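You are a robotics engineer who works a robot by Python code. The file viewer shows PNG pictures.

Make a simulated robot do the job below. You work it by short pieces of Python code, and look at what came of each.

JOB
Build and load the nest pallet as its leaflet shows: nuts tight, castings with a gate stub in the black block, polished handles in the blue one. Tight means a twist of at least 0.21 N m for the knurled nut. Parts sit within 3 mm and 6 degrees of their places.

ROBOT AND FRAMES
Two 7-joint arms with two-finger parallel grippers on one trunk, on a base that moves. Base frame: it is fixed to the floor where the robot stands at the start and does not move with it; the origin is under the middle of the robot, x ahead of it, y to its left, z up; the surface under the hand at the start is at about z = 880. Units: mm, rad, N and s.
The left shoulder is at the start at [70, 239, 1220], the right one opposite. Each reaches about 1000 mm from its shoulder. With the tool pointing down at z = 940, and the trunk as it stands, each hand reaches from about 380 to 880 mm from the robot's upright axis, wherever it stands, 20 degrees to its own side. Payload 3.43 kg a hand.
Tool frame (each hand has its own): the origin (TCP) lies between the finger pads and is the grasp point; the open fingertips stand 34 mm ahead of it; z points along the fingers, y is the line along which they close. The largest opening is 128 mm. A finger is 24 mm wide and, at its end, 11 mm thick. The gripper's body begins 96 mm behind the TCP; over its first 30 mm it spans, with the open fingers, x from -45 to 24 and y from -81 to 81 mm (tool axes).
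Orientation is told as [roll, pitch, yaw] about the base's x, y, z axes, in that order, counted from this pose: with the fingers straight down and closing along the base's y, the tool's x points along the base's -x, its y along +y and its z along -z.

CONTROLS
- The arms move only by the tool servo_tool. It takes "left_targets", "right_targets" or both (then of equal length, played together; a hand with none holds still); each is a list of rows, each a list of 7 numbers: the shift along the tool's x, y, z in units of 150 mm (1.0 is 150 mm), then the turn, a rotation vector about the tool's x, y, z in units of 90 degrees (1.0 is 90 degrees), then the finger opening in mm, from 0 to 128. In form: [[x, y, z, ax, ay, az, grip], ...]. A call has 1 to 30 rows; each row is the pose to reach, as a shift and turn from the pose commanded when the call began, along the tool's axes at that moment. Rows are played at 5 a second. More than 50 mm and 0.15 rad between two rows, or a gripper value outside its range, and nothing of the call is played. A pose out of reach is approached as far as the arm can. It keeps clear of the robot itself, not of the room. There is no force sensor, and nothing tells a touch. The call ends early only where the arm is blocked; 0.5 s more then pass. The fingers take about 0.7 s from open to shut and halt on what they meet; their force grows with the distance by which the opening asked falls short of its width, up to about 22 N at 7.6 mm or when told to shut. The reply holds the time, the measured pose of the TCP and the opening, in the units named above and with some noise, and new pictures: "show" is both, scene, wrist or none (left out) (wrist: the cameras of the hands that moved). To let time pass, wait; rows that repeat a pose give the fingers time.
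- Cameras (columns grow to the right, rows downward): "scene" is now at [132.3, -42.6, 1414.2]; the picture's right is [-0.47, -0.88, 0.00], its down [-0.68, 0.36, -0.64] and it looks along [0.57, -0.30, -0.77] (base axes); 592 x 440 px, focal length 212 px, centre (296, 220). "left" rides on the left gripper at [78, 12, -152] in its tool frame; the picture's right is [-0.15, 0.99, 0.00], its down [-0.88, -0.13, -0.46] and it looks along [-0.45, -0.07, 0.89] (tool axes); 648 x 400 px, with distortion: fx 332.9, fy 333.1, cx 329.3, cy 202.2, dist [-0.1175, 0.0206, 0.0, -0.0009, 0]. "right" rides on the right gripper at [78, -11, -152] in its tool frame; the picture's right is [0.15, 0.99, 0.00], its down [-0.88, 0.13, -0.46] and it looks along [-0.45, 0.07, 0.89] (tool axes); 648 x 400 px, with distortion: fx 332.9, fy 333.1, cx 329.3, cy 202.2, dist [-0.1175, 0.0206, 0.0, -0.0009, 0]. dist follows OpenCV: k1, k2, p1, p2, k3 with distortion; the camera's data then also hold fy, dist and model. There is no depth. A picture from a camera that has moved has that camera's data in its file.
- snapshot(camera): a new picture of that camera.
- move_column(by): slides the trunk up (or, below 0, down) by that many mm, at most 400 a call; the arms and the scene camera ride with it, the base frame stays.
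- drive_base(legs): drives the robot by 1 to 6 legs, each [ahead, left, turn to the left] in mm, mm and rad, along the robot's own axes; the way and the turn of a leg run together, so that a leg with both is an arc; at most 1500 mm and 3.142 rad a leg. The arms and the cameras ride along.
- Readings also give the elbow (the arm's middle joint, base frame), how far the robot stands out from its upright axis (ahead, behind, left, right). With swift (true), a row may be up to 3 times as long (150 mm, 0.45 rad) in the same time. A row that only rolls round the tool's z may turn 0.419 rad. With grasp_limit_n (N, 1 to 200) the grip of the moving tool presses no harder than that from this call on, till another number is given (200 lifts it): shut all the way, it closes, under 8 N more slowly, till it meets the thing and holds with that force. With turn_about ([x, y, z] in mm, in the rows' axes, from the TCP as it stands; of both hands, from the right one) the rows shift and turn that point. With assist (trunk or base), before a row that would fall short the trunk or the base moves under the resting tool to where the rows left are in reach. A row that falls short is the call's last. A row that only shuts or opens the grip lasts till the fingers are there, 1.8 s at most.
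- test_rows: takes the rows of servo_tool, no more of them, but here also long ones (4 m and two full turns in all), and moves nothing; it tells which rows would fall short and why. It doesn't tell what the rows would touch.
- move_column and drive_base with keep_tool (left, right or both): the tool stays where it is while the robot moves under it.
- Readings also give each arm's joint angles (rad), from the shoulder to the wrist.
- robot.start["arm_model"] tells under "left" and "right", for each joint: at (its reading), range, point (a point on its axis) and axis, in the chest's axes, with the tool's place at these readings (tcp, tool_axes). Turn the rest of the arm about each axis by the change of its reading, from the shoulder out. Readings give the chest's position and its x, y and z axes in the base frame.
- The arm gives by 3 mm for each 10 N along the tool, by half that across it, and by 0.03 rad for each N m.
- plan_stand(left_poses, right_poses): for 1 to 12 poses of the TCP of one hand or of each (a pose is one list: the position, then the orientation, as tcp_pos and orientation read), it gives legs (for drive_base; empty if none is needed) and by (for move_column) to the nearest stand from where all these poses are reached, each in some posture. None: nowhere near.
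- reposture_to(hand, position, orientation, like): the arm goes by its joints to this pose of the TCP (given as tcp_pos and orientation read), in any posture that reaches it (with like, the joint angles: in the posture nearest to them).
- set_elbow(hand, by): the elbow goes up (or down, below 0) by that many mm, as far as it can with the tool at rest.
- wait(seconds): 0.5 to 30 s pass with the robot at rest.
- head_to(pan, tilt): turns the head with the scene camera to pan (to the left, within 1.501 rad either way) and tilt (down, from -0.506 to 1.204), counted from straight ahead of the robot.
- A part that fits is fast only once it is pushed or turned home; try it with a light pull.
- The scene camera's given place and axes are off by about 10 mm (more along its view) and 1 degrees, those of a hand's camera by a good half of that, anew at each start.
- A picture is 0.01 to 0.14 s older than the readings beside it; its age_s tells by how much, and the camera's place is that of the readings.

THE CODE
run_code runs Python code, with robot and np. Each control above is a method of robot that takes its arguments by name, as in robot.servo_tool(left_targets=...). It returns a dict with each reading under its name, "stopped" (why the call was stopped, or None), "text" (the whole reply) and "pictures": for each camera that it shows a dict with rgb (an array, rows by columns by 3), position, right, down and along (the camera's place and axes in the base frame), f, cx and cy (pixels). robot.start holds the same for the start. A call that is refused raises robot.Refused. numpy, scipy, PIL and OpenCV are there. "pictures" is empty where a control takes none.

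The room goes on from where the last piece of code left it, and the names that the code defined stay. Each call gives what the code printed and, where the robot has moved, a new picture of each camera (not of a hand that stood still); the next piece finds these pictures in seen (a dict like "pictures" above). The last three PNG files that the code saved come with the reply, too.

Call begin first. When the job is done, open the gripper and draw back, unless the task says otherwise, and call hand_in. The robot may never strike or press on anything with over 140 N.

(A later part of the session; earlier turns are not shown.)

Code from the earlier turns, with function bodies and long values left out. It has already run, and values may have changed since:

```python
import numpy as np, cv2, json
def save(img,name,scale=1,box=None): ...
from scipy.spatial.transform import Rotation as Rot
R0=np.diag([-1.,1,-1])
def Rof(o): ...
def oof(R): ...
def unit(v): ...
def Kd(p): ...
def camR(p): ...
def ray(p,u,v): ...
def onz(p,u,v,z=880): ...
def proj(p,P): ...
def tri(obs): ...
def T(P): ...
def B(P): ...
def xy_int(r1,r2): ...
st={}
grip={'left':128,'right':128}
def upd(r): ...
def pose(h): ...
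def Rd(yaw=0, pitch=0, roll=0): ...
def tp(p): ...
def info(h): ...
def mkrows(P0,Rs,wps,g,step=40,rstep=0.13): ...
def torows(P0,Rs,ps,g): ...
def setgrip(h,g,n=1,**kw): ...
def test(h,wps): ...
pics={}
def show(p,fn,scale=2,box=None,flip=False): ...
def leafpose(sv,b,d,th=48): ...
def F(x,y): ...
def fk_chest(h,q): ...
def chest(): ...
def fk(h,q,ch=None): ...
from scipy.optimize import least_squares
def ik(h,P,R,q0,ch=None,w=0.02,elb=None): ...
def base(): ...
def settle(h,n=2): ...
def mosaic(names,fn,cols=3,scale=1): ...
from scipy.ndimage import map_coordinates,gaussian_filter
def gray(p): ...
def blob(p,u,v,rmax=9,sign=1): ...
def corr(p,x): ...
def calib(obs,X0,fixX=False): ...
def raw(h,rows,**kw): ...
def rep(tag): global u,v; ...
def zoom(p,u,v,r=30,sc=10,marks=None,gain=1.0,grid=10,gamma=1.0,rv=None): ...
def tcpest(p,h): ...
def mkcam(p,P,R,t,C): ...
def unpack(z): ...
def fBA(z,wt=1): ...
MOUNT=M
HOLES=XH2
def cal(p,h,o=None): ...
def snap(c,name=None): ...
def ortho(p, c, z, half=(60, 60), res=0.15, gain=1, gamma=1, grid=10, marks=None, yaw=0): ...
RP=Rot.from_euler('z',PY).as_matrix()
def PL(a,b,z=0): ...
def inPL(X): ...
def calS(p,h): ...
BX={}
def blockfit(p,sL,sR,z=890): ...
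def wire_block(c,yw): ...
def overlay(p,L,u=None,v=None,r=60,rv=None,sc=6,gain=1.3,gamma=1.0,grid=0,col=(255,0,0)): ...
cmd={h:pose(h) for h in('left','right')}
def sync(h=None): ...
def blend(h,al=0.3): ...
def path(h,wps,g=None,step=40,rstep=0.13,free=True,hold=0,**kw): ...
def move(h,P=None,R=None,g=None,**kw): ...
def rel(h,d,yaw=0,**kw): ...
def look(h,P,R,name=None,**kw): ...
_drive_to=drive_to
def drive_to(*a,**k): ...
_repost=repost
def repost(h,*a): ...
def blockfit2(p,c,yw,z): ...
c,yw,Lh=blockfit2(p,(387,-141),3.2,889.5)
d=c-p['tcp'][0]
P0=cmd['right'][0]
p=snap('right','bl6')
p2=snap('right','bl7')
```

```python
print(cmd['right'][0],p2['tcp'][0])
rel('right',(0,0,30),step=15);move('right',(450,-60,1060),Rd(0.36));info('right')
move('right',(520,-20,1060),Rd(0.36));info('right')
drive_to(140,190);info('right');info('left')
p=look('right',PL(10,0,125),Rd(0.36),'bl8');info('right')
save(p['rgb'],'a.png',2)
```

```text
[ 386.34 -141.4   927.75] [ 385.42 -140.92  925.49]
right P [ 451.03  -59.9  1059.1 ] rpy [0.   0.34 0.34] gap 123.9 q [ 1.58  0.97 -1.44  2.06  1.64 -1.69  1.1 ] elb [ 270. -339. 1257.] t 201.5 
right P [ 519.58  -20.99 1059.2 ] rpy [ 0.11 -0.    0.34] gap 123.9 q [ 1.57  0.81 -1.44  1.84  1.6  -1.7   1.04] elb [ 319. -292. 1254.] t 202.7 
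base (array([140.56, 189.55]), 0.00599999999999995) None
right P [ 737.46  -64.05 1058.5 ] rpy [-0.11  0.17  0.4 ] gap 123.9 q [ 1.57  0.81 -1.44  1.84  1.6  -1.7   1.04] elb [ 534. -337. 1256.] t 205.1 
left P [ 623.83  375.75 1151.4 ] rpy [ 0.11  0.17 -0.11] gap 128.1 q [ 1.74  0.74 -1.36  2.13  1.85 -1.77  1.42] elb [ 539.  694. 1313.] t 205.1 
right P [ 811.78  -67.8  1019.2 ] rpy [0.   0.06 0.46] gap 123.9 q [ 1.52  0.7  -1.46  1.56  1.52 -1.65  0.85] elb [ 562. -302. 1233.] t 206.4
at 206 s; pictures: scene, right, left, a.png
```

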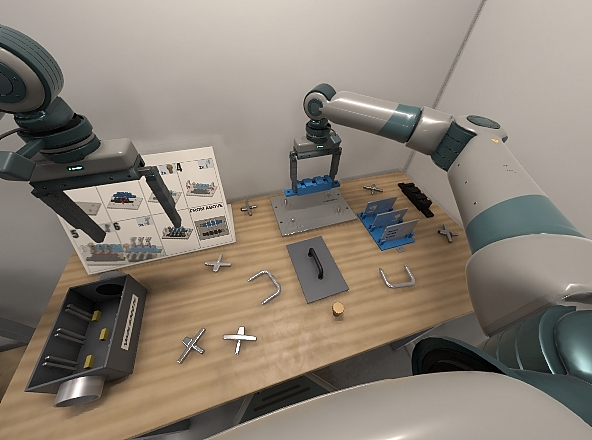

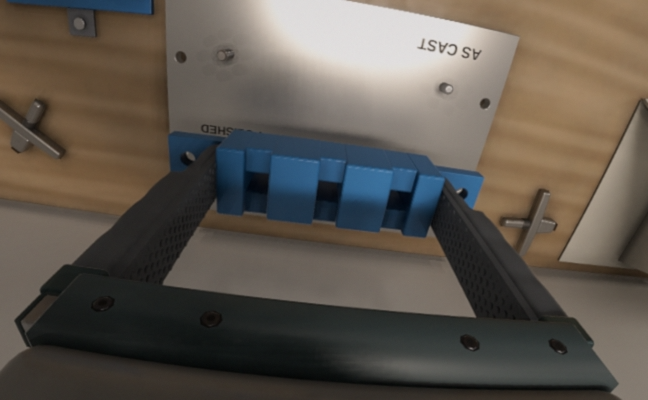

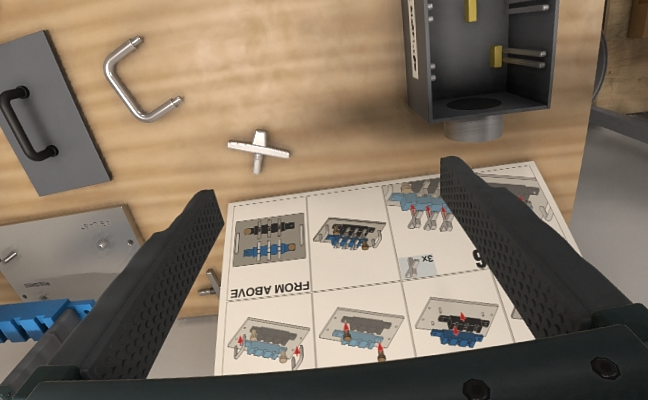

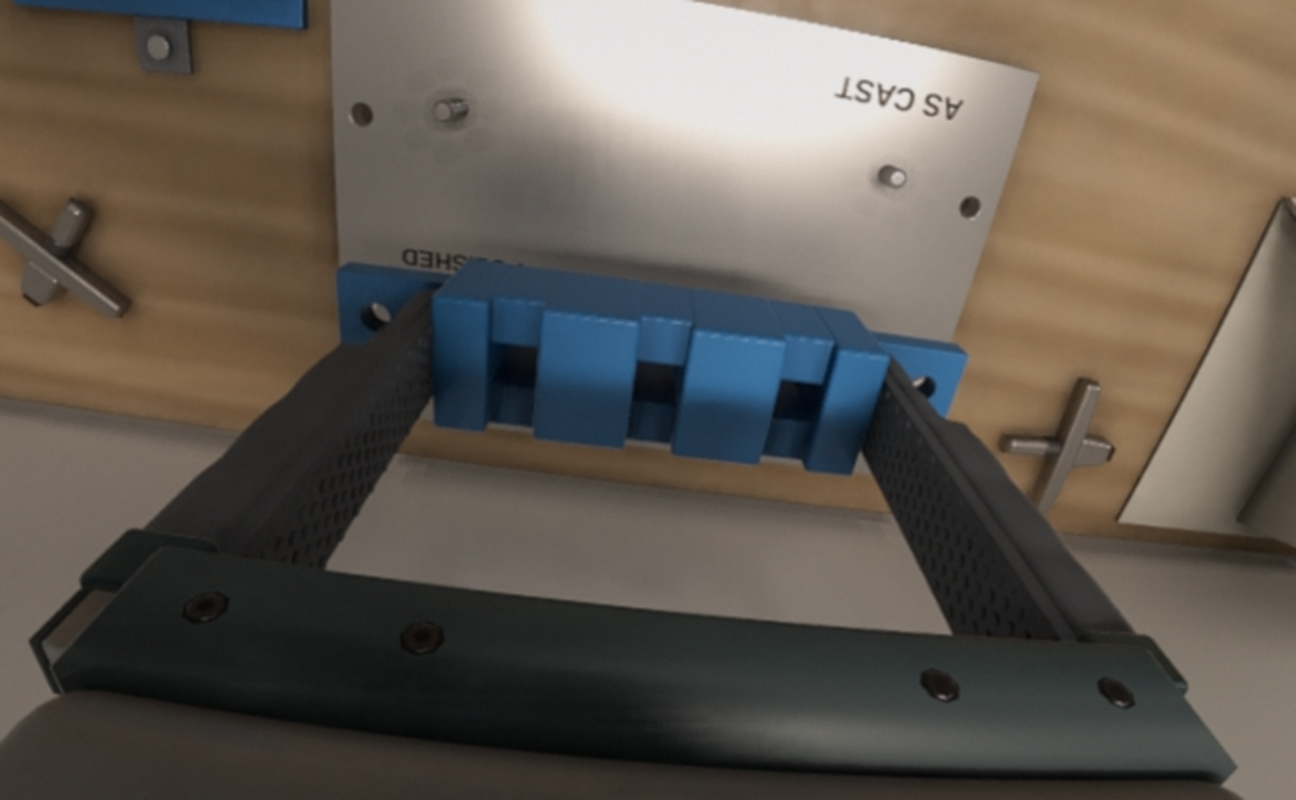

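```python
def shift(p,o):
    q=dict(p);q['position']=p['position']+o
    if 'tcp' in p: q['tcp']=(p['tcp'][0]+o,p['tcp'][1])
    return q
def reloc(p,names=('FL','FR','BL','BR'),sig=1.0,verbose=True):
    ob=[]
    for n in names:
        u,v=proj(p,HOLES[n])[0]
        if not(8<u<640 and 7<v<390): continue
        dist=np.linalg.norm(HOLES[n]-p['position']);rr=4.6*333/dist
        try: uu,vv,ax=blob(p,u,v,rmax=rr+2.5)
        except Exception: continue
        if np.hypot(uu-u,vv-v)<4.5 and abs(max(ax)/2-rr)<1.2: ob.append((n,uu,vv))
    if not ob: print('no holes');return p
    f=lambda o:np.concatenate([(proj(shift(p,o),HOLES[n])[0]-(u,v))/0.15 for n,u,v in ob]+[o/sig])
    s_=least_squares(f,np.zeros(3))
    if verbose: print('reloc',[o[0] for o in ob],s_.x,'res',s_.fun[:-3]*.15)
    return shift(p,s_.x)
def edgefit(views,model,x0,sig,iters=5,search=(4,3,2,1.5,1.5),ds=1.5,thr=2.0,verbose=True):
    # views: list of pictures; model(x,i)-> list of polylines (3D) for view i
    x=np.array(x0,float);x0=x.copy();sig=np.array(sig,float)
    G=[[gaussian_filter(p['rgb'][...,c].astype(float),0.6) for c in range(3)] for p in views]
    ns=[[[max(1,int(np.linalg.norm(np.subtract(l[j+1],l[j]))/ds)) for j in range(len(l)-1)] for l in model(x,i)] for i in range(len(views))]
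    def samp(x,i):
        P=[];D=[]
        for l,nn in zip(model(x,i),ns[i]):
            l=np.array(l,float)
            for j,n in enumerate(nn):
                t=(np.arange(n)+.5)/n;P.append(l[j]+t[:,None]*(l[j+1]-l[j]));D.append(np.tile(unit(l[j+1]-l[j]),(n,1)))
        return np.vstack(P),np.vstack(D)
    for it in range(iters):
        T_=[]
        for i,p in enumerate(views):
            P,D=samp(x,i);uv=proj(p,P);t=proj(p,P+D*.2)-uv;t/=np.linalg.norm(t,axis=1)[:,None];n=np.stack([-t[:,1],t[:,0]],1)
            S=search[min(it,len(search)-1)];ss=np.arange(-S,S+.01,.1);Q=uv[:,None,:]+ss[None,:,None]*n[:,None,:]
            gr=np.sqrt(sum((map_coordinates(g,[Q[...,1]+.5*n[:,None,1],Q[...,0]+.5*n[:,None,0]],order=3,mode='nearest')-map_coordinates(g,[Q[...,1]-.5*n[:,None,1],Q[...,0]-.5*n[:,None,0]],order=3,mode='nearest'))**2 for g in G[i])/3)
            k=gr.argmax(1);m=gr.max(1);ok=(k>0)&(k<len(ss)-1)&(m>thr)&(uv[:,0]>3)&(uv[:,0]<p['rgb'].shape[1]-3)&(uv[:,1]>3)&(uv[:,1]<p['rgb'].shape[0]-3)
            T_.append((ok,n,uv+ss[k][:,None]*n,np.minimum(1,m/8)))
        def f(x):
            e=[]
            for i,p in enumerate(views):
                ok,n,q,w=T_[i];e.append((((proj(p,samp(x,i)[0])-q)*n).sum(1)*w)[ok]/0.6)
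            return np.concatenate(e)
        def loss(x):
            e=f(x);return np.r_[np.sign(e)*np.sqrt(0.25*np.log1p(e*e/0.25)*2),(x-x0)/sig]
        s_=least_squares(loss,x,x_scale=sig);x=s_.x
    if verbose: e=f(x)*.6;print('edgefit n',len(e),'of',sum(len(t[0]) for t in T_),'mad',round(np.median(np.abs(e)),2))
    return x
def xf(L,t,R): return [np.array(l,float)@R.T+t for l in L]
def blk(dm,inhand=False):
    Lb,W,H,gp,gw,ew,el,et=dm;L=[]
    for b0,b1 in((-Lb,-gp-gw),(-gp+gw,-gw),(gw,gp-gw),(gp+gw,Lb)): L.append([(-W,b0,H),(W,b0,H),(W,b1,H),(-W,b1,H),(-W,b0,H)])
    for s_ in(1,-1):
        if inhand: L.append([(-ew,s_*80,et),(-ew,s_*el,et),(ew-4,s_*el,et)])
        else:
            L.append([(-ew,s_*75,et),(-ew,s_*el,et),(ew,s_*el,et),(ew,s_*80,et)])
            L.append([(4.5*np.cos(t),s_*88+4.5*np.sin(t),et) for t in np.linspace(0,2*np.pi,17)])
    L.append([(-W,-Lb,0),(-W,Lb,0)])
    return L
Rz=lambda d:Rot.from_euler('z',d,degrees=True).as_matrix()
vs=[pics['bl%d'%i] for i in(0,1,2,3,4)]+[pics['blue_a']]
def mdl(x,i): 
    L=blk(x[4:12]); 
    if i in(3,5): L=L[:-1]
    return xf(L,x[:3]+x[12+3*i:15+3*i],Rz(x[3]))
x=edgefit(vs,mdl,[386.6,-140.8,880,3.1,62,19,37,39.5,7,14,100,10]+[0]*18,[3,3,3,1]+[1]*8+[.5]*18)
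print(x[:12],x[12:]);DM=x[4:12]
```

```text
edgefit n 2789 of 2920 mad 0.19
[ 386.77 -141.    879.67    3.04   61.6    19.62   37.26   39.99    7.21   13.89   99.86    9.41] [-0.35  0.78 -0.34 -0.29  0.24 -0.87  0.3  -0.59  0.41  0.52  0.43 -0.09 -0.38 -0.71  0.66  0.2  -0.16  0.22]
at 206 s; pictures: none, as the robot has not moved
```

```python
def toolcam(p):
    return mkcam(p,np.zeros(3),np.eye(3),*MOUNT[p['hand']])
def inhand(p,L,x0,sig=(2,1,2,1.5,.5,.5),Rn=R0,**kw):
    # object frame -> tool frame; nominal: object upright when the tool is at Rd(0)
    c=toolcam(p);m=lambda x,i:xf(L,x[:3],Rn@Rot.from_rotvec(np.radians(x[3:6])).as_matrix())
    x=edgefit([c],m,x0,sig,**kw);return x,m(x,0),c
xb,Lw,c=inhand(pics['bl8'],blk(DM,True),[0,0,46,0,0,0],sig=(2,1,2,1,2,1));print(xb)
save(overlay(c,Lw,r=180,rv=60,sc=4),'a.png')
reloc(pics['bl8'])
def objpose(tcp,x,Rn=R0):
    P,R=tcp;return P+R@x[:3],R@Rn@Rot.from_rotvec(np.radians(x[3:6])).as_matrix()
def toolfor(Po,Ro,x,Rn=R0):
    R=Ro@(Rn@Rot.from_rotvec(np.radians(x[3:6])).as_matrix()).T;return Po-R@x[:3],R
P,R=toolfor(PL(47,0,30),RP,xb);print(P,np.degrees(oof(R)))
p=reloc(look('right',P,R,'bl9'));info('right')
Po,Ro=objpose(p['tcp'],xb);print('block in plate',inPL(Po),Rot.from_matrix(RP.T@Ro).as_rotvec(degrees=True))
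def campose(h,X,R,dist,uv=(329,150)):
    c=mkcam(pics['calL0'],np.zeros(3),R,*MOUNT[h]);o,d=ray(c,*uv);return np.array(X,float)-d*dist-o
Rl=Rd(-35,-40);Pl=campose('left',PL(47,88,20),Rl,290);print(Pl,ik('left',Pl,Rl,st['left_joint angles']))
```

```text
edgefit n 440 of 450 mad 0.24
[-0.68  0.09 46.9   0.08 -0.36  0.09]
reloc ['FL', 'FR'] [-0.46 -0.25  0.31] res [ 0.02 -0.07 -0.02  0.06]
[848.78 -67.1  970.04] [-0.08  0.36  0.28]
reloc ['BL', 'BR'] [ 0.65  0.3  -0.54] res [-0.02  0.03  0.02 -0.02]
right P [847.23 -68.02 972.1 ] rpy [0.   0.06 0.46] gap 123.9 q [ 1.46  0.63 -1.49  1.4   1.47 -1.57  0.76] elb [ 576. -277. 1213.] t 207.6 
block in plate [46.74 -0.04 31.36] [ 0.08 -0.3   0.18]
[ 770.35   75.1  1012.64] (array([ 1.47,  0.23, -1.62,  1.86,  0.83, -1.2 ,  1.15]), np.float64(0.0), array([ 633.,  500., 1209.]))
at 208 s; pictures: scene, right, a.png
```

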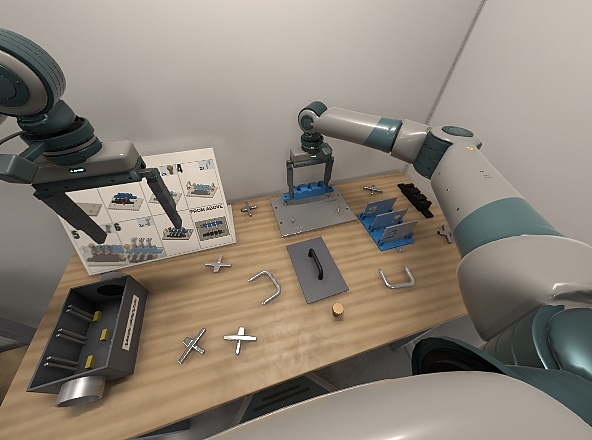

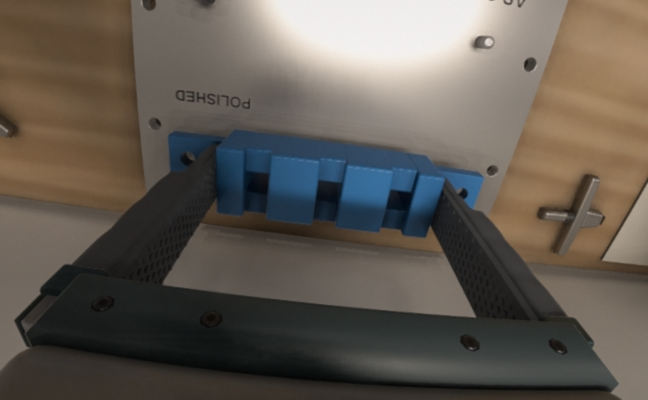

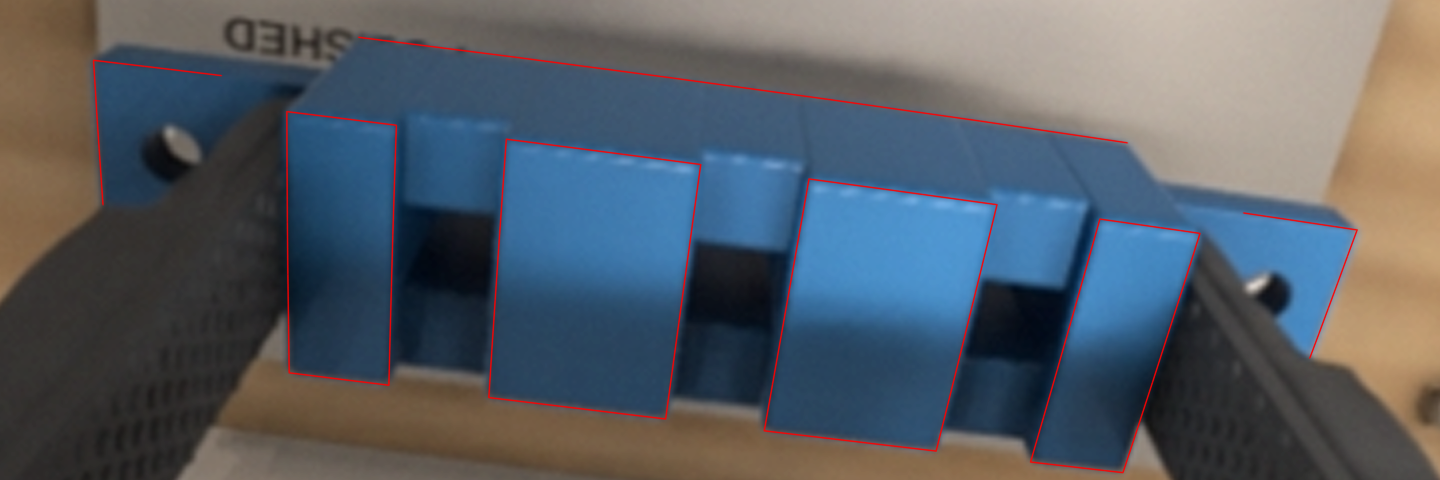

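```python
Rl=Rd(-35,-45);Pl=campose('left',PL(47,88,20),Rl,300,(329,140));print(Pl)
path('left',[((640,230,1120),Rd(-35,-30))]);info('left')
pl=reloc(look('left',Pl,Rl,'obs1'));info('left')
Po,Ro=objpose(p['tcp'],xb)
def circ(c,r,n=17): return np.array([(c[0]+r*np.cos(t),c[1]+r*np.sin(t),c[2]) for t in np.linspace(0,2*np.pi,n)])
def studs(): return [circ(PL(47,88,23.5),4),circ(PL(-47,-88,23.5),4),circ(PL(47,-88,14),3),circ(PL(-47,88,14),3)]
u,v=proj(pl,PL(47,30,30))[0]
save(overlay(pl,xf(blk(DM),Po,Ro)+studs(),u,v,r=110,rv=70,sc=7),'a.png')
```

```text
[ 759.1    81.94 1016.27]
left P [ 638.23  229.69 1120.5 ] rpy [  0.46 -30.02 -35.18] gap 128.1 q [ 1.61  0.55 -1.36  2.37  1.27 -1.52  1.2 ] elb [ 586.  627. 1276.] t 209.5 
reloc ['FL', 'BL'] [-1.11  0.43 -0.29] res [-0.09  0.06  0.11 -0.08]
left P [ 759.09   78.98 1015.6 ] rpy [ -0.17 -45.15 -35.07] gap 128.1 q [ 1.38  0.27 -1.54  1.98  0.68 -1.27  1.17] elb [ 621.  512. 1174.] t 211.7
at 212 s; pictures: scene, left, a.png
```

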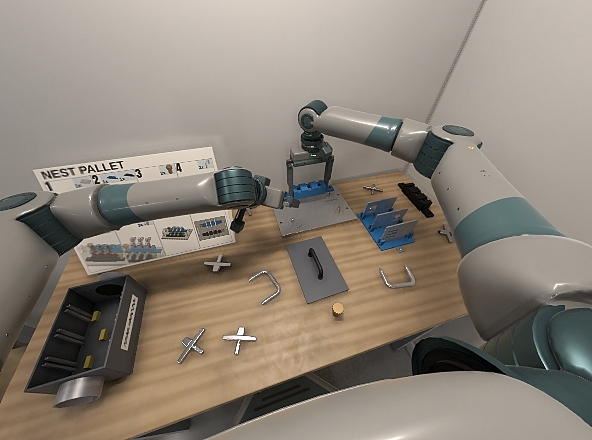

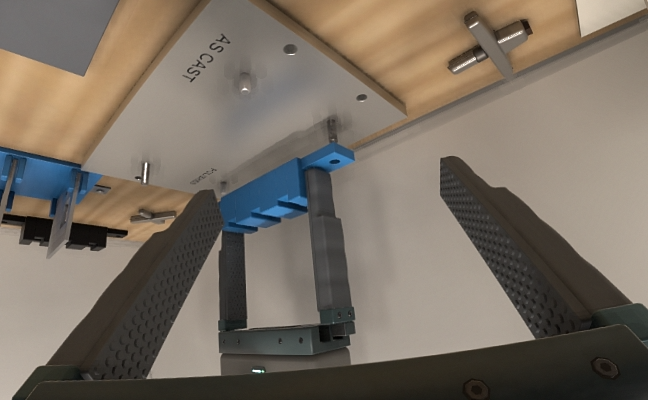

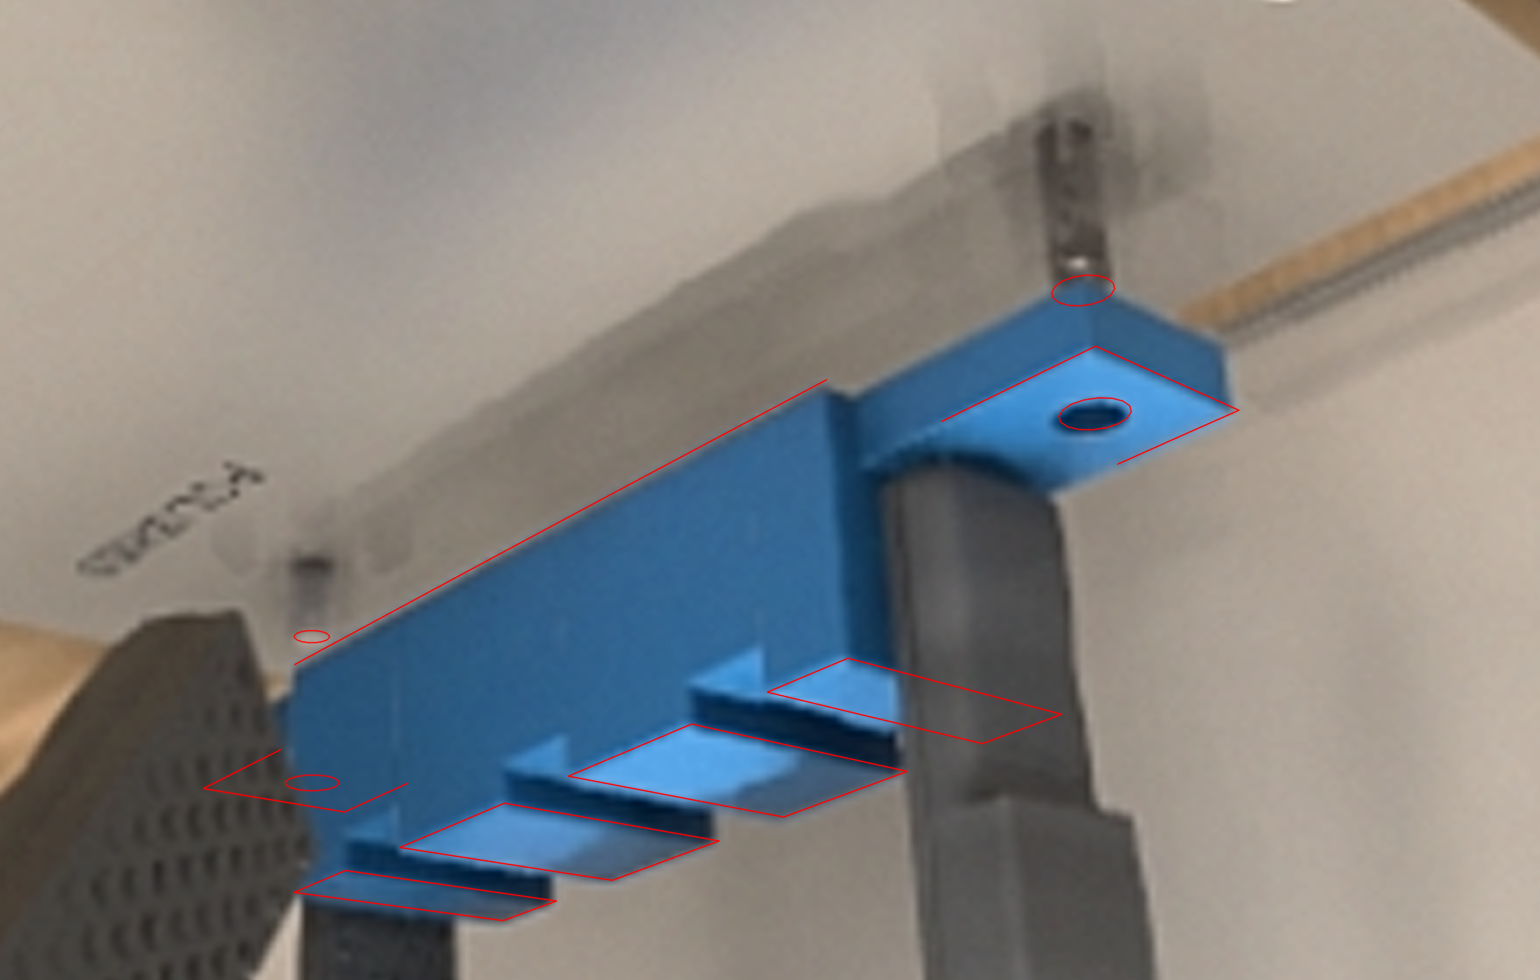

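```python
def measure(h,x,names=('FL','FR','BL','BR'),Rn=R0,verbose=False):
    p=reloc(snap(h),names,verbose=verbose);Po,Ro=objpose(p['tcp'],x,Rn)
    return inPL(Po),Rot.from_matrix(RP.T@Ro).as_rotvec(degrees=True),p
def servo_to(h,x,tgt,tol=0.25,n=5,yawtol=0.15,names=('FL','FR','BL','BR'),yaw0=0,Rn=R0):
    for i in range(n):
        o,rv,p=measure(h,x,names,Rn);e=np.array(tgt)-o;print(' at',o,rv)
        if np.hypot(e[0],e[1])<tol and abs(e[2])<0.8 and abs(rv[2]-yaw0)<yawtol: break
        if i==n-1: break
        rel(h,RP@(e*[.8,.8,.9]),yaw=-(rv[2]-yaw0)*.8 if abs(rv[2]-yaw0)>yawtol*.6 else 0,hold=1,free=False,step=5)
    return p
p=servo_to('right',xb,(47,0,24.5))
for i in range(3):
    rel('right',(0,0,-2),hold=1,free=False);o,rv,p=measure('right',xb);print(o,rv,cmd['right'][0]-p['tcp'][0])
print(inhand(p,blk(DM,True),xb,sig=(2,1,2,1,2,1))[0])
pl=reloc(snap('left'));Po,Ro=objpose(p['tcp'],xb)
save(overlay(pl,xf(blk(DM),Po,Ro)+studs(),u,v,r=110,rv=70,sc=7),'a.png')
```

```text
at [46.98 -0.63 30.92] [ 0.08 -0.19  0.18]
 at [46.34  0.42 25.47] [ 0.08 -0.3   0.18]
 at [46.84 -0.48 23.25] [ 0.19 -0.25 -0.45]
 at [47.31  0.12 24.39] [ 0.25 -0.07  0.18]
 at [47.27  0.27 24.21] [ 0.25 -0.07  0.18]
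[46.74  0.74 23.1 ] [ 0.25 -0.19  0.18] [ 0.38 -0.35  0.09]
[46.46  0.9  20.37] [-0.21 -0.19 -0.1 ] [ 0.66 -0.89  0.81]
[46.49  1.1  19.27] [ 0.08 -0.25 -0.22] [ 0.68 -0.85 -0.09]
edgefit n 442 of 450 mad 0.21
[-0.6   0.06 46.69  0.05 -0.23  0.11]
reloc ['FL', 'FR', 'BL'] [-3.01  1.36  1.52] res [ 0.54  0.41 -0.75 -0.34 -0.18 -0.23]
at 217 s; pictures: scene, right, a.png
```

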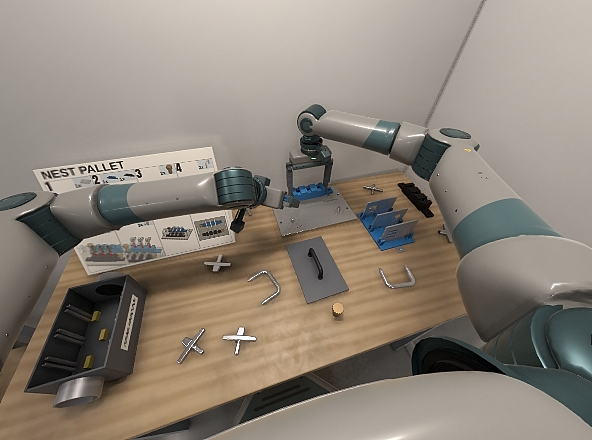

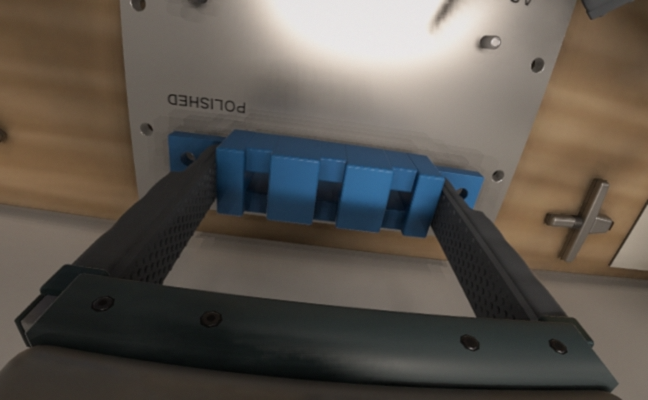

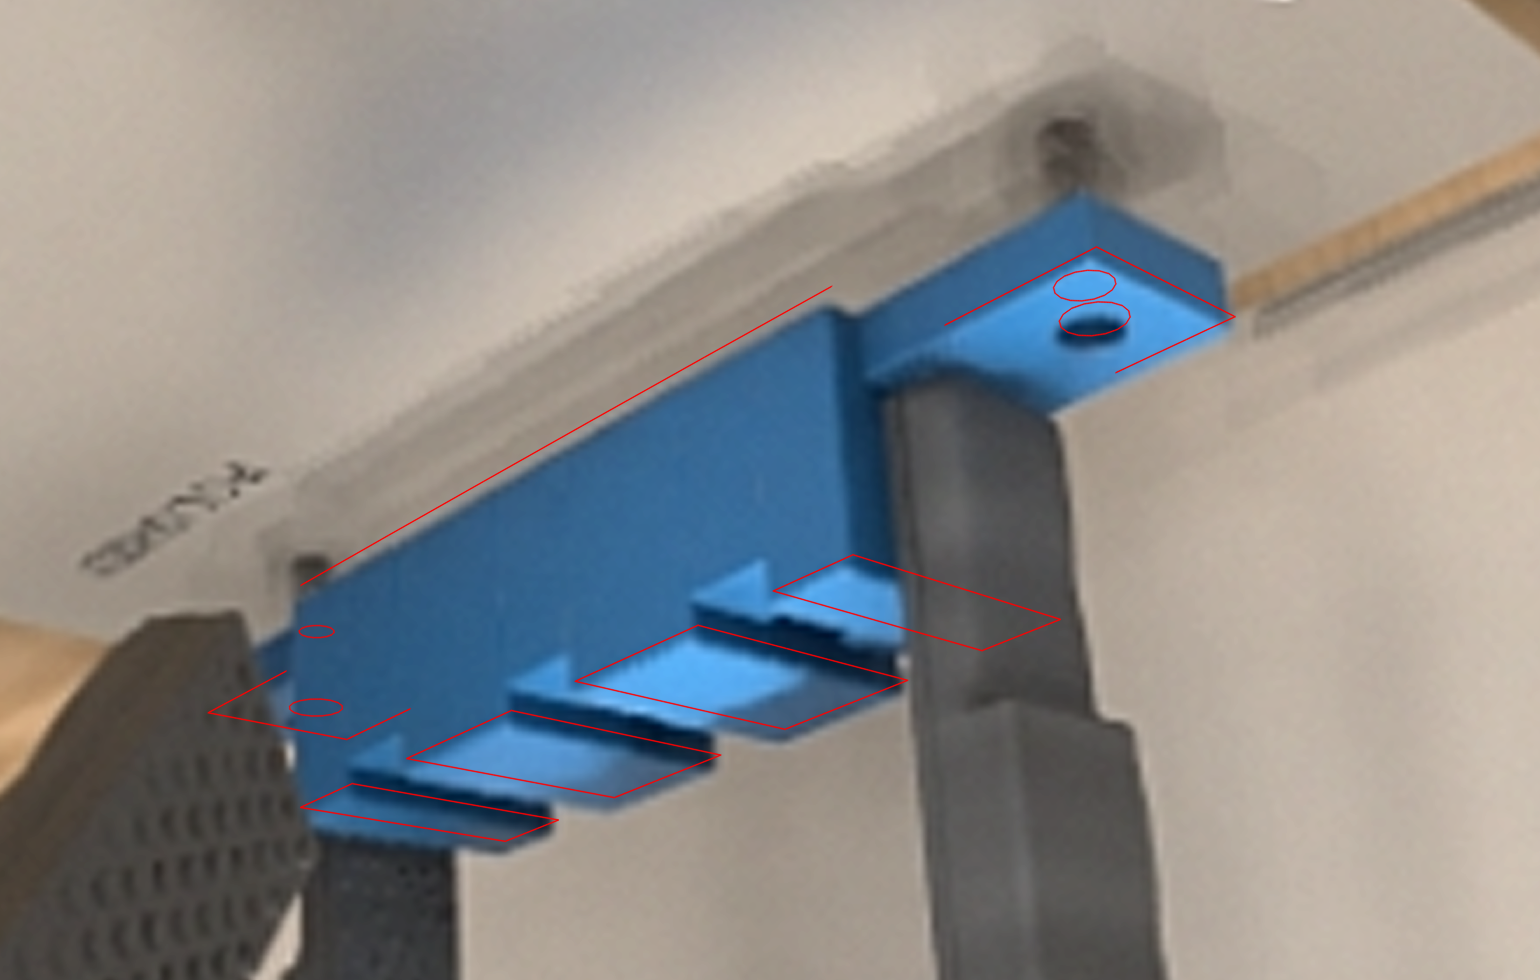

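```python
rel('right',(0.3,-0.6,-3),hold=1,free=False);o,rv,p=measure('right',xb,verbose=True);print(o,rv,cmd['right'][0]-p['tcp'][0])
for i in range(6):
    rel('right',(0,0,-min(3,o[2]+1.8)),hold=1,free=False);o,rv,p=measure('right',xb);e=cmd['right'][0]-p['tcp'][0];print(o,rv,e)
    if e[2]<-2.5 or o[2]<-1: break
print(inhand(p,blk(DM,True),xb,sig=(2,1,2,1,2,1))[0])
pl=reloc(snap('left'),('FL','BL'));Po,Ro=objpose(p['tcp'],xb)
save(overlay(pl,xf(blk(DM),Po,Ro)+studs(),u,v,r=110,rv=70,sc=7),'a.png')
```

```text
reloc ['BL'] [0.24 0.1  0.14] res [0. 0.]
[46.23  0.61 16.77] [ 0.02 -0.13 -0.22] [ 1.14 -1.01 -0.58]
[46.29  0.67 13.66] [ 0.02 -0.13 -0.22] [ 1.08 -1.07 -0.48]
[46.84  0.42  9.97] [-0.04 -0.13  0.07] [ 0.53 -0.87  0.22]
[47.04  0.87  5.81] [ 0.08 -0.25  0.07] [ 0.43 -1.23  1.38]
[46.9   0.53  3.22] [ 0.08 -0.13  0.07] [ 0.47 -0.88  0.97]
[47.34  0.55  0.43] [ 0.08 -0.07  0.24] [-0.01 -0.91  0.75]
[46.78  0.02 -0.13] [ 0.02 -0.3   0.01] [ 0.72 -0.42 -0.92]
edgefit n 439 of 450 mad 0.2
[-0.67  0.06 46.9   0.03 -0.38  0.06]
reloc ['FL', 'BL'] [-1.13 -0.57 -0.27] res [ 0.   -0.05 -0.03  0.06]
at 221 s; pictures: scene, right, a.png
```

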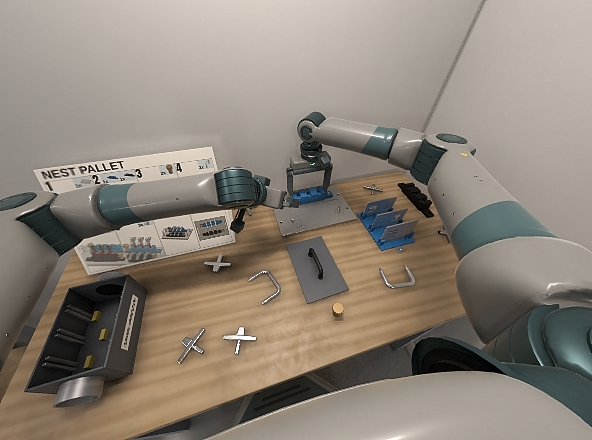

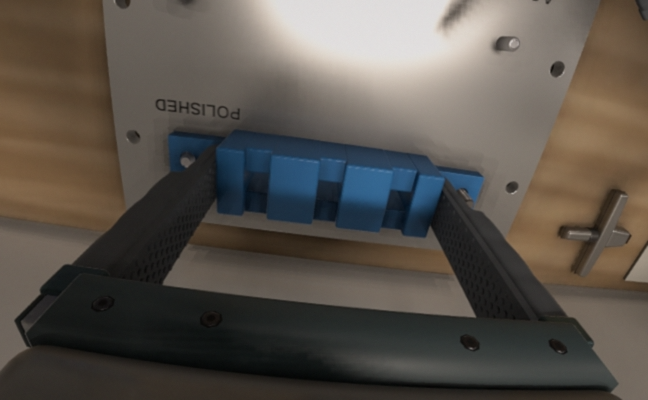

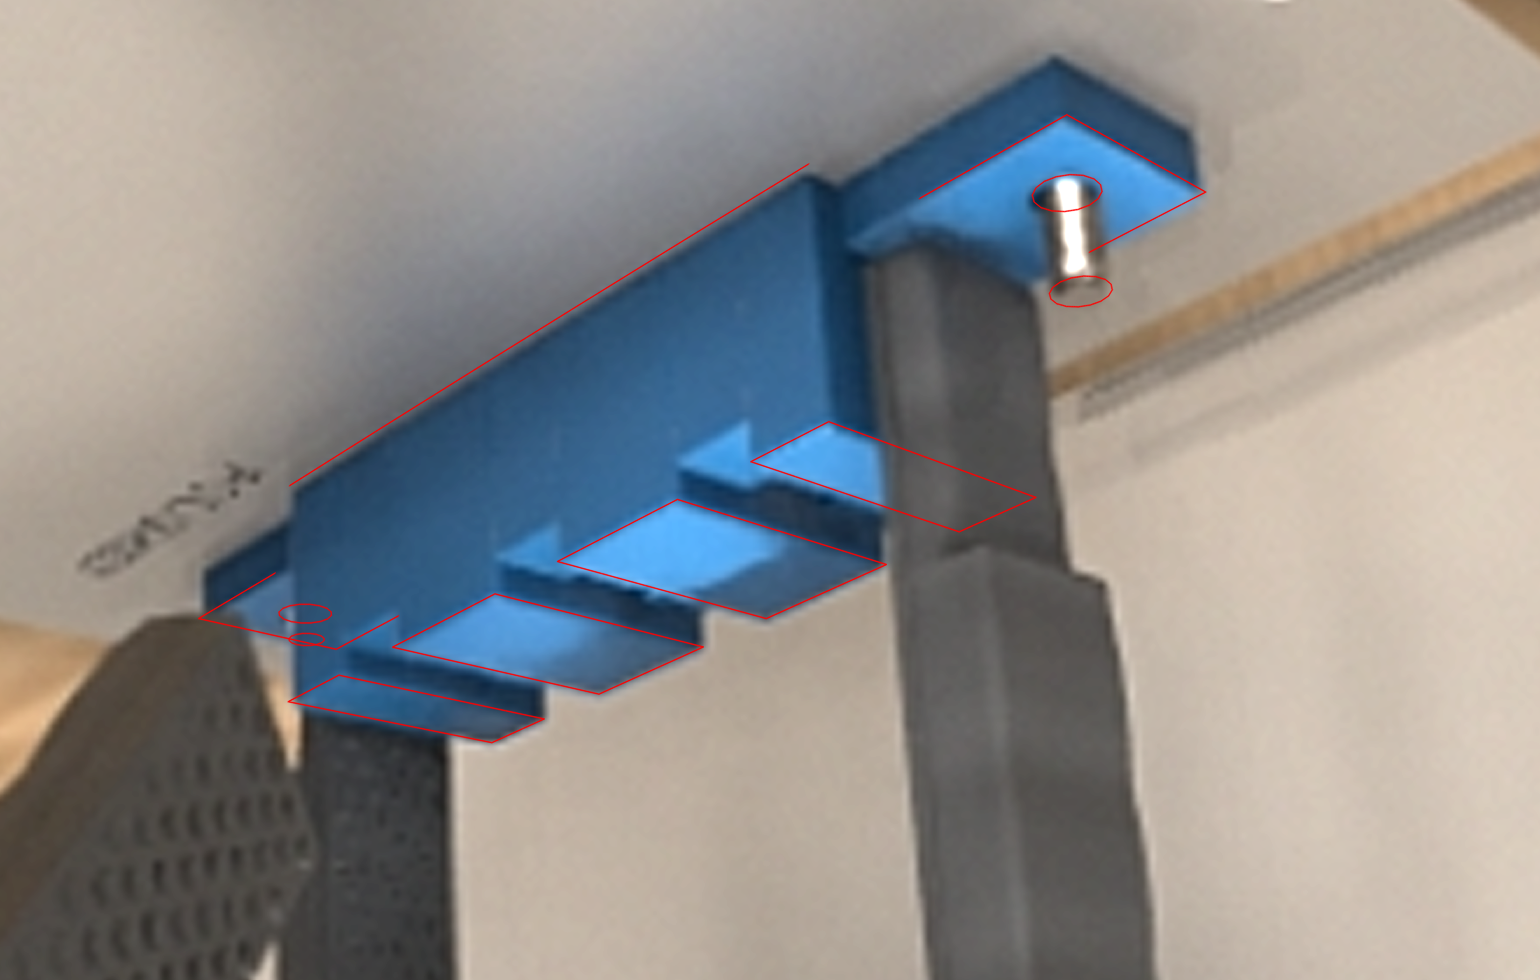

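```python
for i in range(2):
    rel('right',(0,0,-1.8),hold=1,free=False);o,rv,p=measure('right',xb);e=cmd['right'][0]-p['tcp'][0];print(o,rv,e)
print(inhand(p,blk(DM,True),xb,sig=(2,1,2,1,2,1))[0])
rel('right',(0,0,2.5),hold=1,free=False)
setgrip('right',128,3);info('right')
rel('right',(0,0,40),step=10,free=False);sync('right')
p=reloc(look('right',PL(20,0,130),Rd(0),'bl10'))
pl=reloc(snap('left'),('FL','BL'))
mb=lambda x,i:xf(blk(DM)[:-1],PL(*x[:3]),RP@Rot.from_rotvec(np.radians(x[3:6])).as_matrix())
x=edgefit([p],mb,[47,0,0,0,0,0],[1,1,1,.5,.5,.5]);print(x)
save(overlay(pl,mb(x,0)+studs(),u,v,r=110,rv=70,sc=7),'a.png')
```

```text
[46.77  0.28 -0.18] [ 0.02 -0.3   0.01] [ 0.74 -0.68 -2.67]
[46.79  0.15 -0.47] [ 0.14 -0.3   0.01] [ 0.71 -0.46 -4.18]
edgefit n 435 of 450 mad 0.2
[-0.65  0.03 46.8  -0.05 -0.35  0.02]
right P [848.84 -67.21 937.5 ] rpy [0.06 0.17 0.29] gap 127.9 q [ 1.41  0.63 -1.49  1.38  1.45 -1.53  0.75] elb [ 577. -275. 1196.] t 224.4 
reloc ['FL', 'BL', 'BR'] [-0.09 -0.45 -0.51] res [-0.02 -0.01  0.02 -0.13 -0.01  0.12]
reloc ['FL', 'BL'] [-0.72  0.81 -0.22] res [-0.05 -0.    0.07 -0.01]
edgefit n 409 of 438 mad 0.2
[46.31  0.06  0.84  0.27 -0.14  0.09]
at 227 s; pictures: scene, right, a.png
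```

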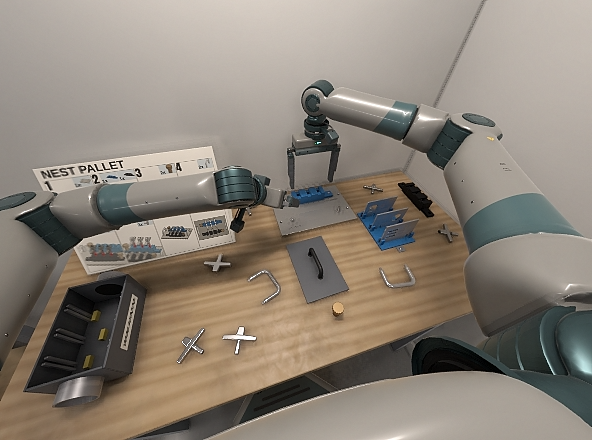

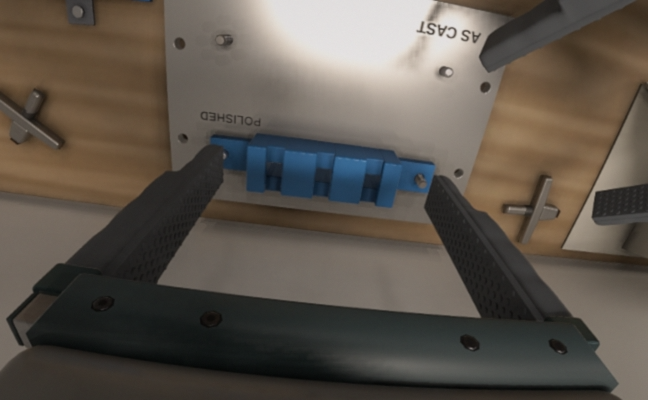

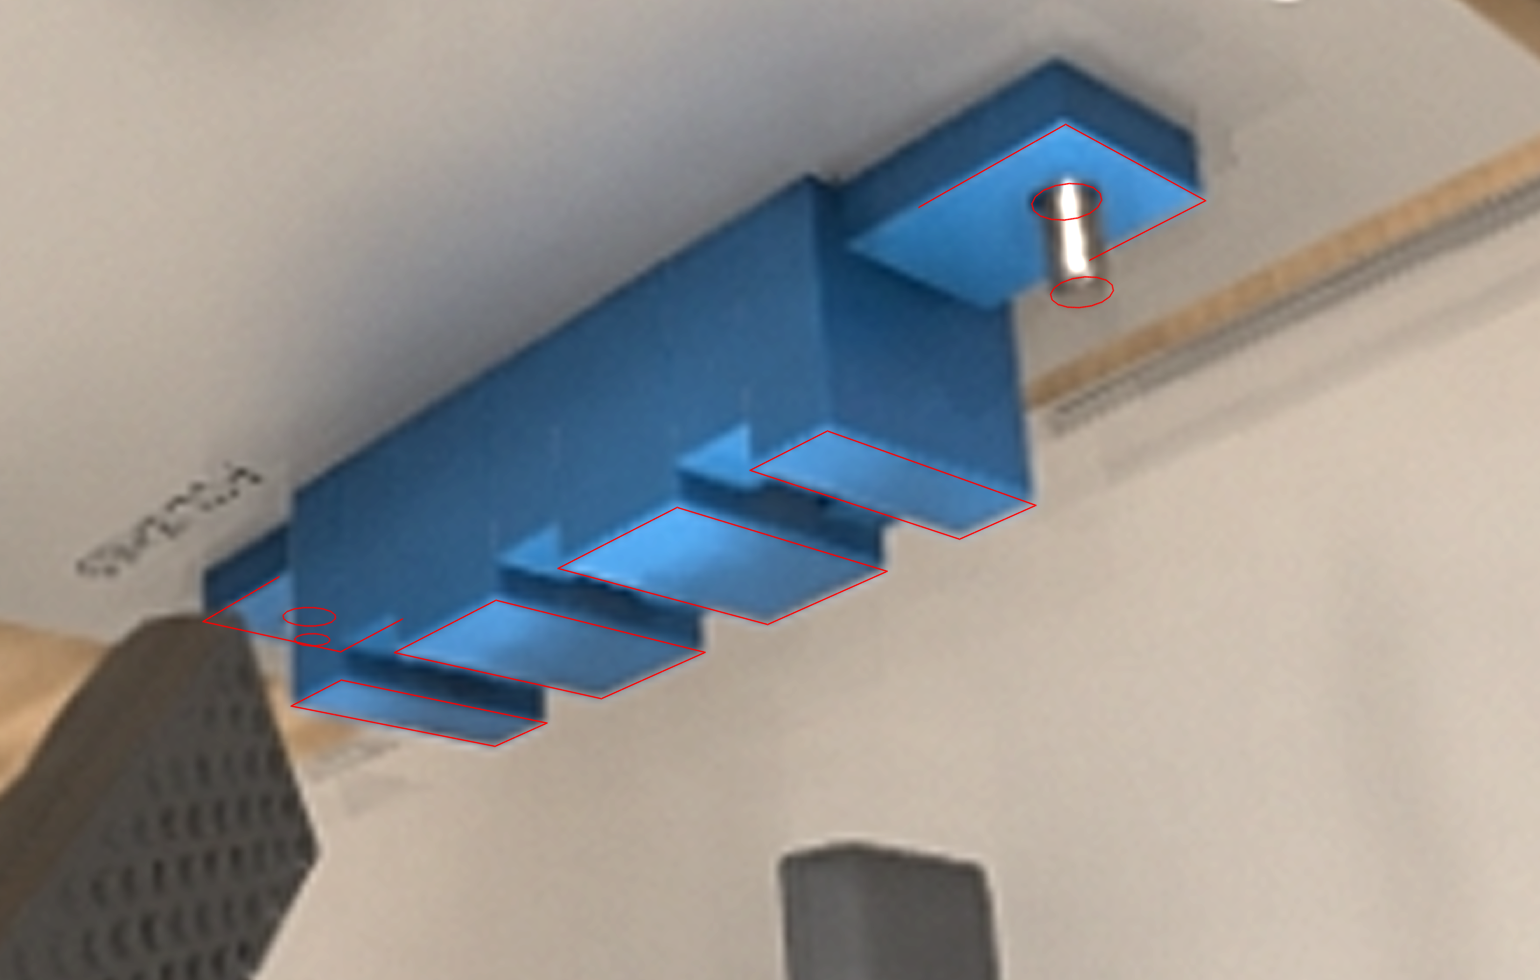

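```python
move('left',(660,200,1100),Rd(-35,-35));info('left')
move('right',(800,-120,1070),Rd(0))
for P,R in [((760,-280,1070),Rd(-45)),((740,-400,1060),Rd(-88)),((735,-470,1040),Rd(-88))]:
    q,e,el=ik('right',np.array(P),R,st['right_joint angles']);print(q,e,el)
    if el[1]<-460: break
    p=look('right',P,R);info('right')
pics['bk0']=p
save(ortho(p,(730,-480),917.3,(120,60),0.2,gain=3,gamma=0.7),'a.png')
```

```text
left P [ 659.92  200.54 1099.3 ] rpy [  0.   -34.95 -35.01] gap 128.1 q [ 1.56  0.5  -1.4   2.34  1.1  -1.48  1.21] elb [ 597.  607. 1248.] t 228.8 
[ 1.57  1.07 -1.41  1.55  1.57 -1.73  1.28] 0.0 [ 452. -409. 1253.]
right P [ 760.75 -280.43 1071.1 ] rpy [  0.11   0.17 -44.92] gap 127.9 q [ 1.54  1.07 -1.36  1.57  1.56 -1.75  1.29] elb [ 449. -409. 1249.] t 231.9 
[ 1.52  1.19 -1.37  1.39  1.52 -1.72  1.74] 0.0 [ 407. -436. 1246.]
right P [ 740.22 -400.5  1060.8 ] rpy [  0.29  -0.06 -88.18] gap 127.9 q [ 1.5   1.2  -1.33  1.42  1.51 -1.74  1.76] elb [ 403. -439. 1247.] t 233.7 
[ 1.48  1.2  -1.34  1.21  1.49 -1.69  1.54] 0.0 [ 400. -439. 1239.]
right P [ 734.98 -469.68 1043.1 ] rpy [  0.     0.   -87.95] gap 127.9 q [ 1.47  1.22 -1.32  1.23  1.48 -1.71  1.55] elb [ 395. -442. 1242.] t 234.7
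at 235 s; pictures: scene, right, left, a.png
```

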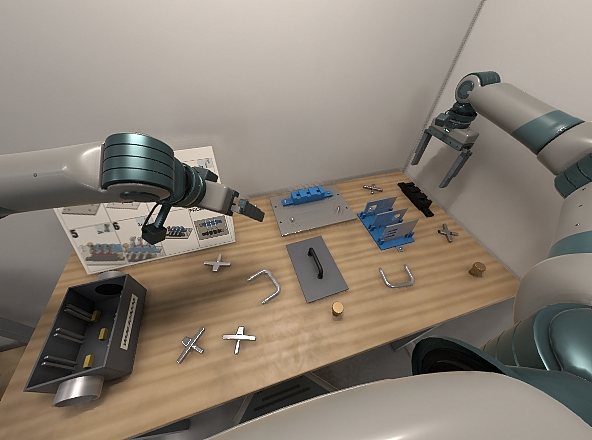

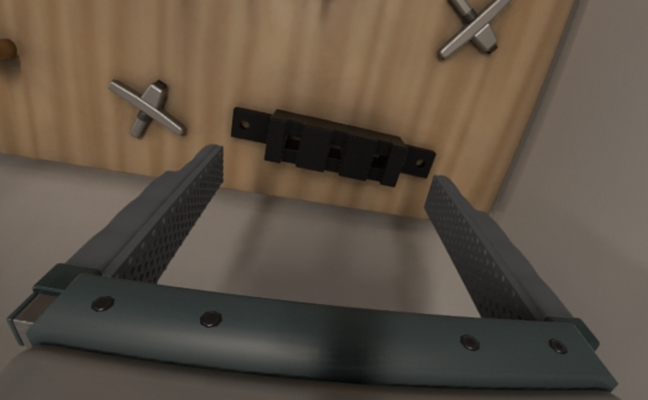

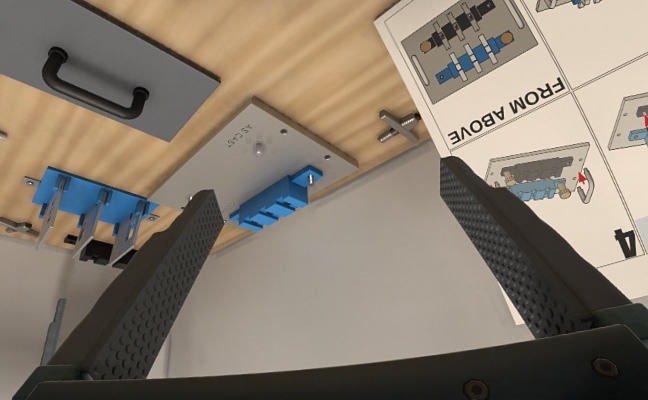

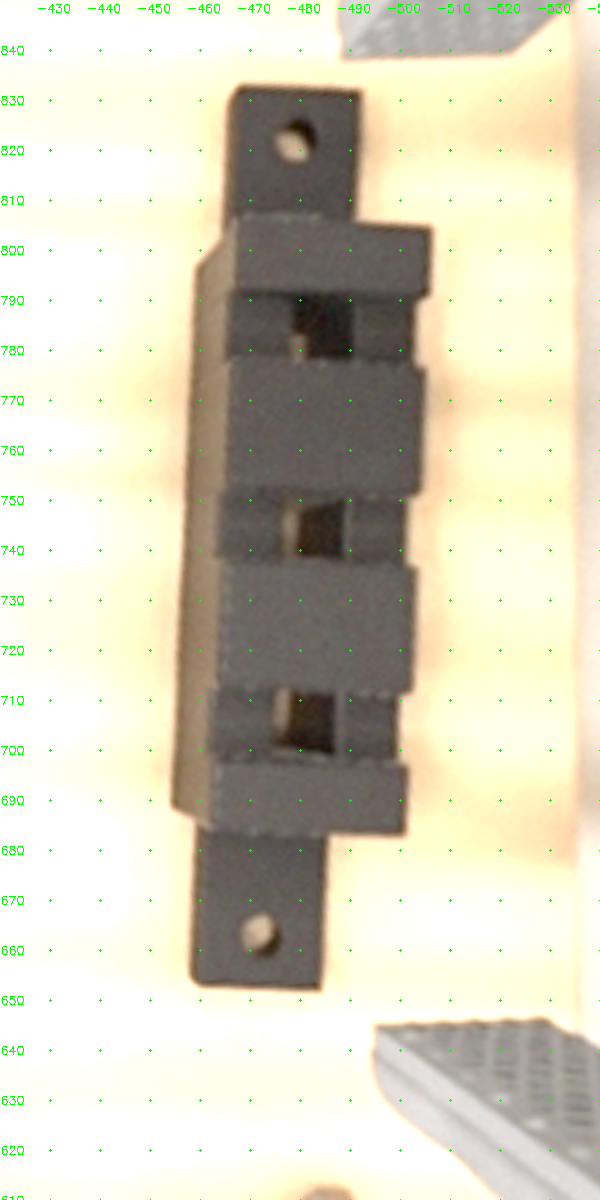

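```python
def bright(p,gain=3,gamma=0.7):
    q=dict(p);q['rgb']=np.clip(255*(p['rgb']/255*gain)**gamma,0,255).astype(np.uint8);return q
mk=lambda x,i:xf(blk(DM),x[:3],Rz(x[3]))
x=edgefit([bright(pics['bk0'],1.5)],mk,[744,-484,880,-92.5],[3,3,1,1]);print(x)
p=look('right',(x[0],x[1],975),Rd(x[3]),'bk1');info('right')
x=edgefit([bright(p,1.5)],mk,x,[3,3,1,1]);print(x,x[:3]-p['tcp'][0])
save(overlay(bright(p,2),mk(x,0),r=150,rv=60,sc=5,gain=1),'a.png')
```

```text
edgefit n 460 of 520 mad 0.3
[ 744.72 -485.05  878.68  -92.53]
right P [ 743.38 -486.64  976.1 ] rpy [ -0.11   0.11 -92.48] gap 127.9 q [ 1.35  1.19 -1.32  1.14  1.48 -1.58  1.56] elb [ 407. -436. 1217.] t 236.5 
edgefit n 448 of 520 mad 0.3
[ 743.78 -485.39  878.75  -92.64] [  0.77   0.89 -97.18]
at 237 s; pictures: scene, right, a.png
```

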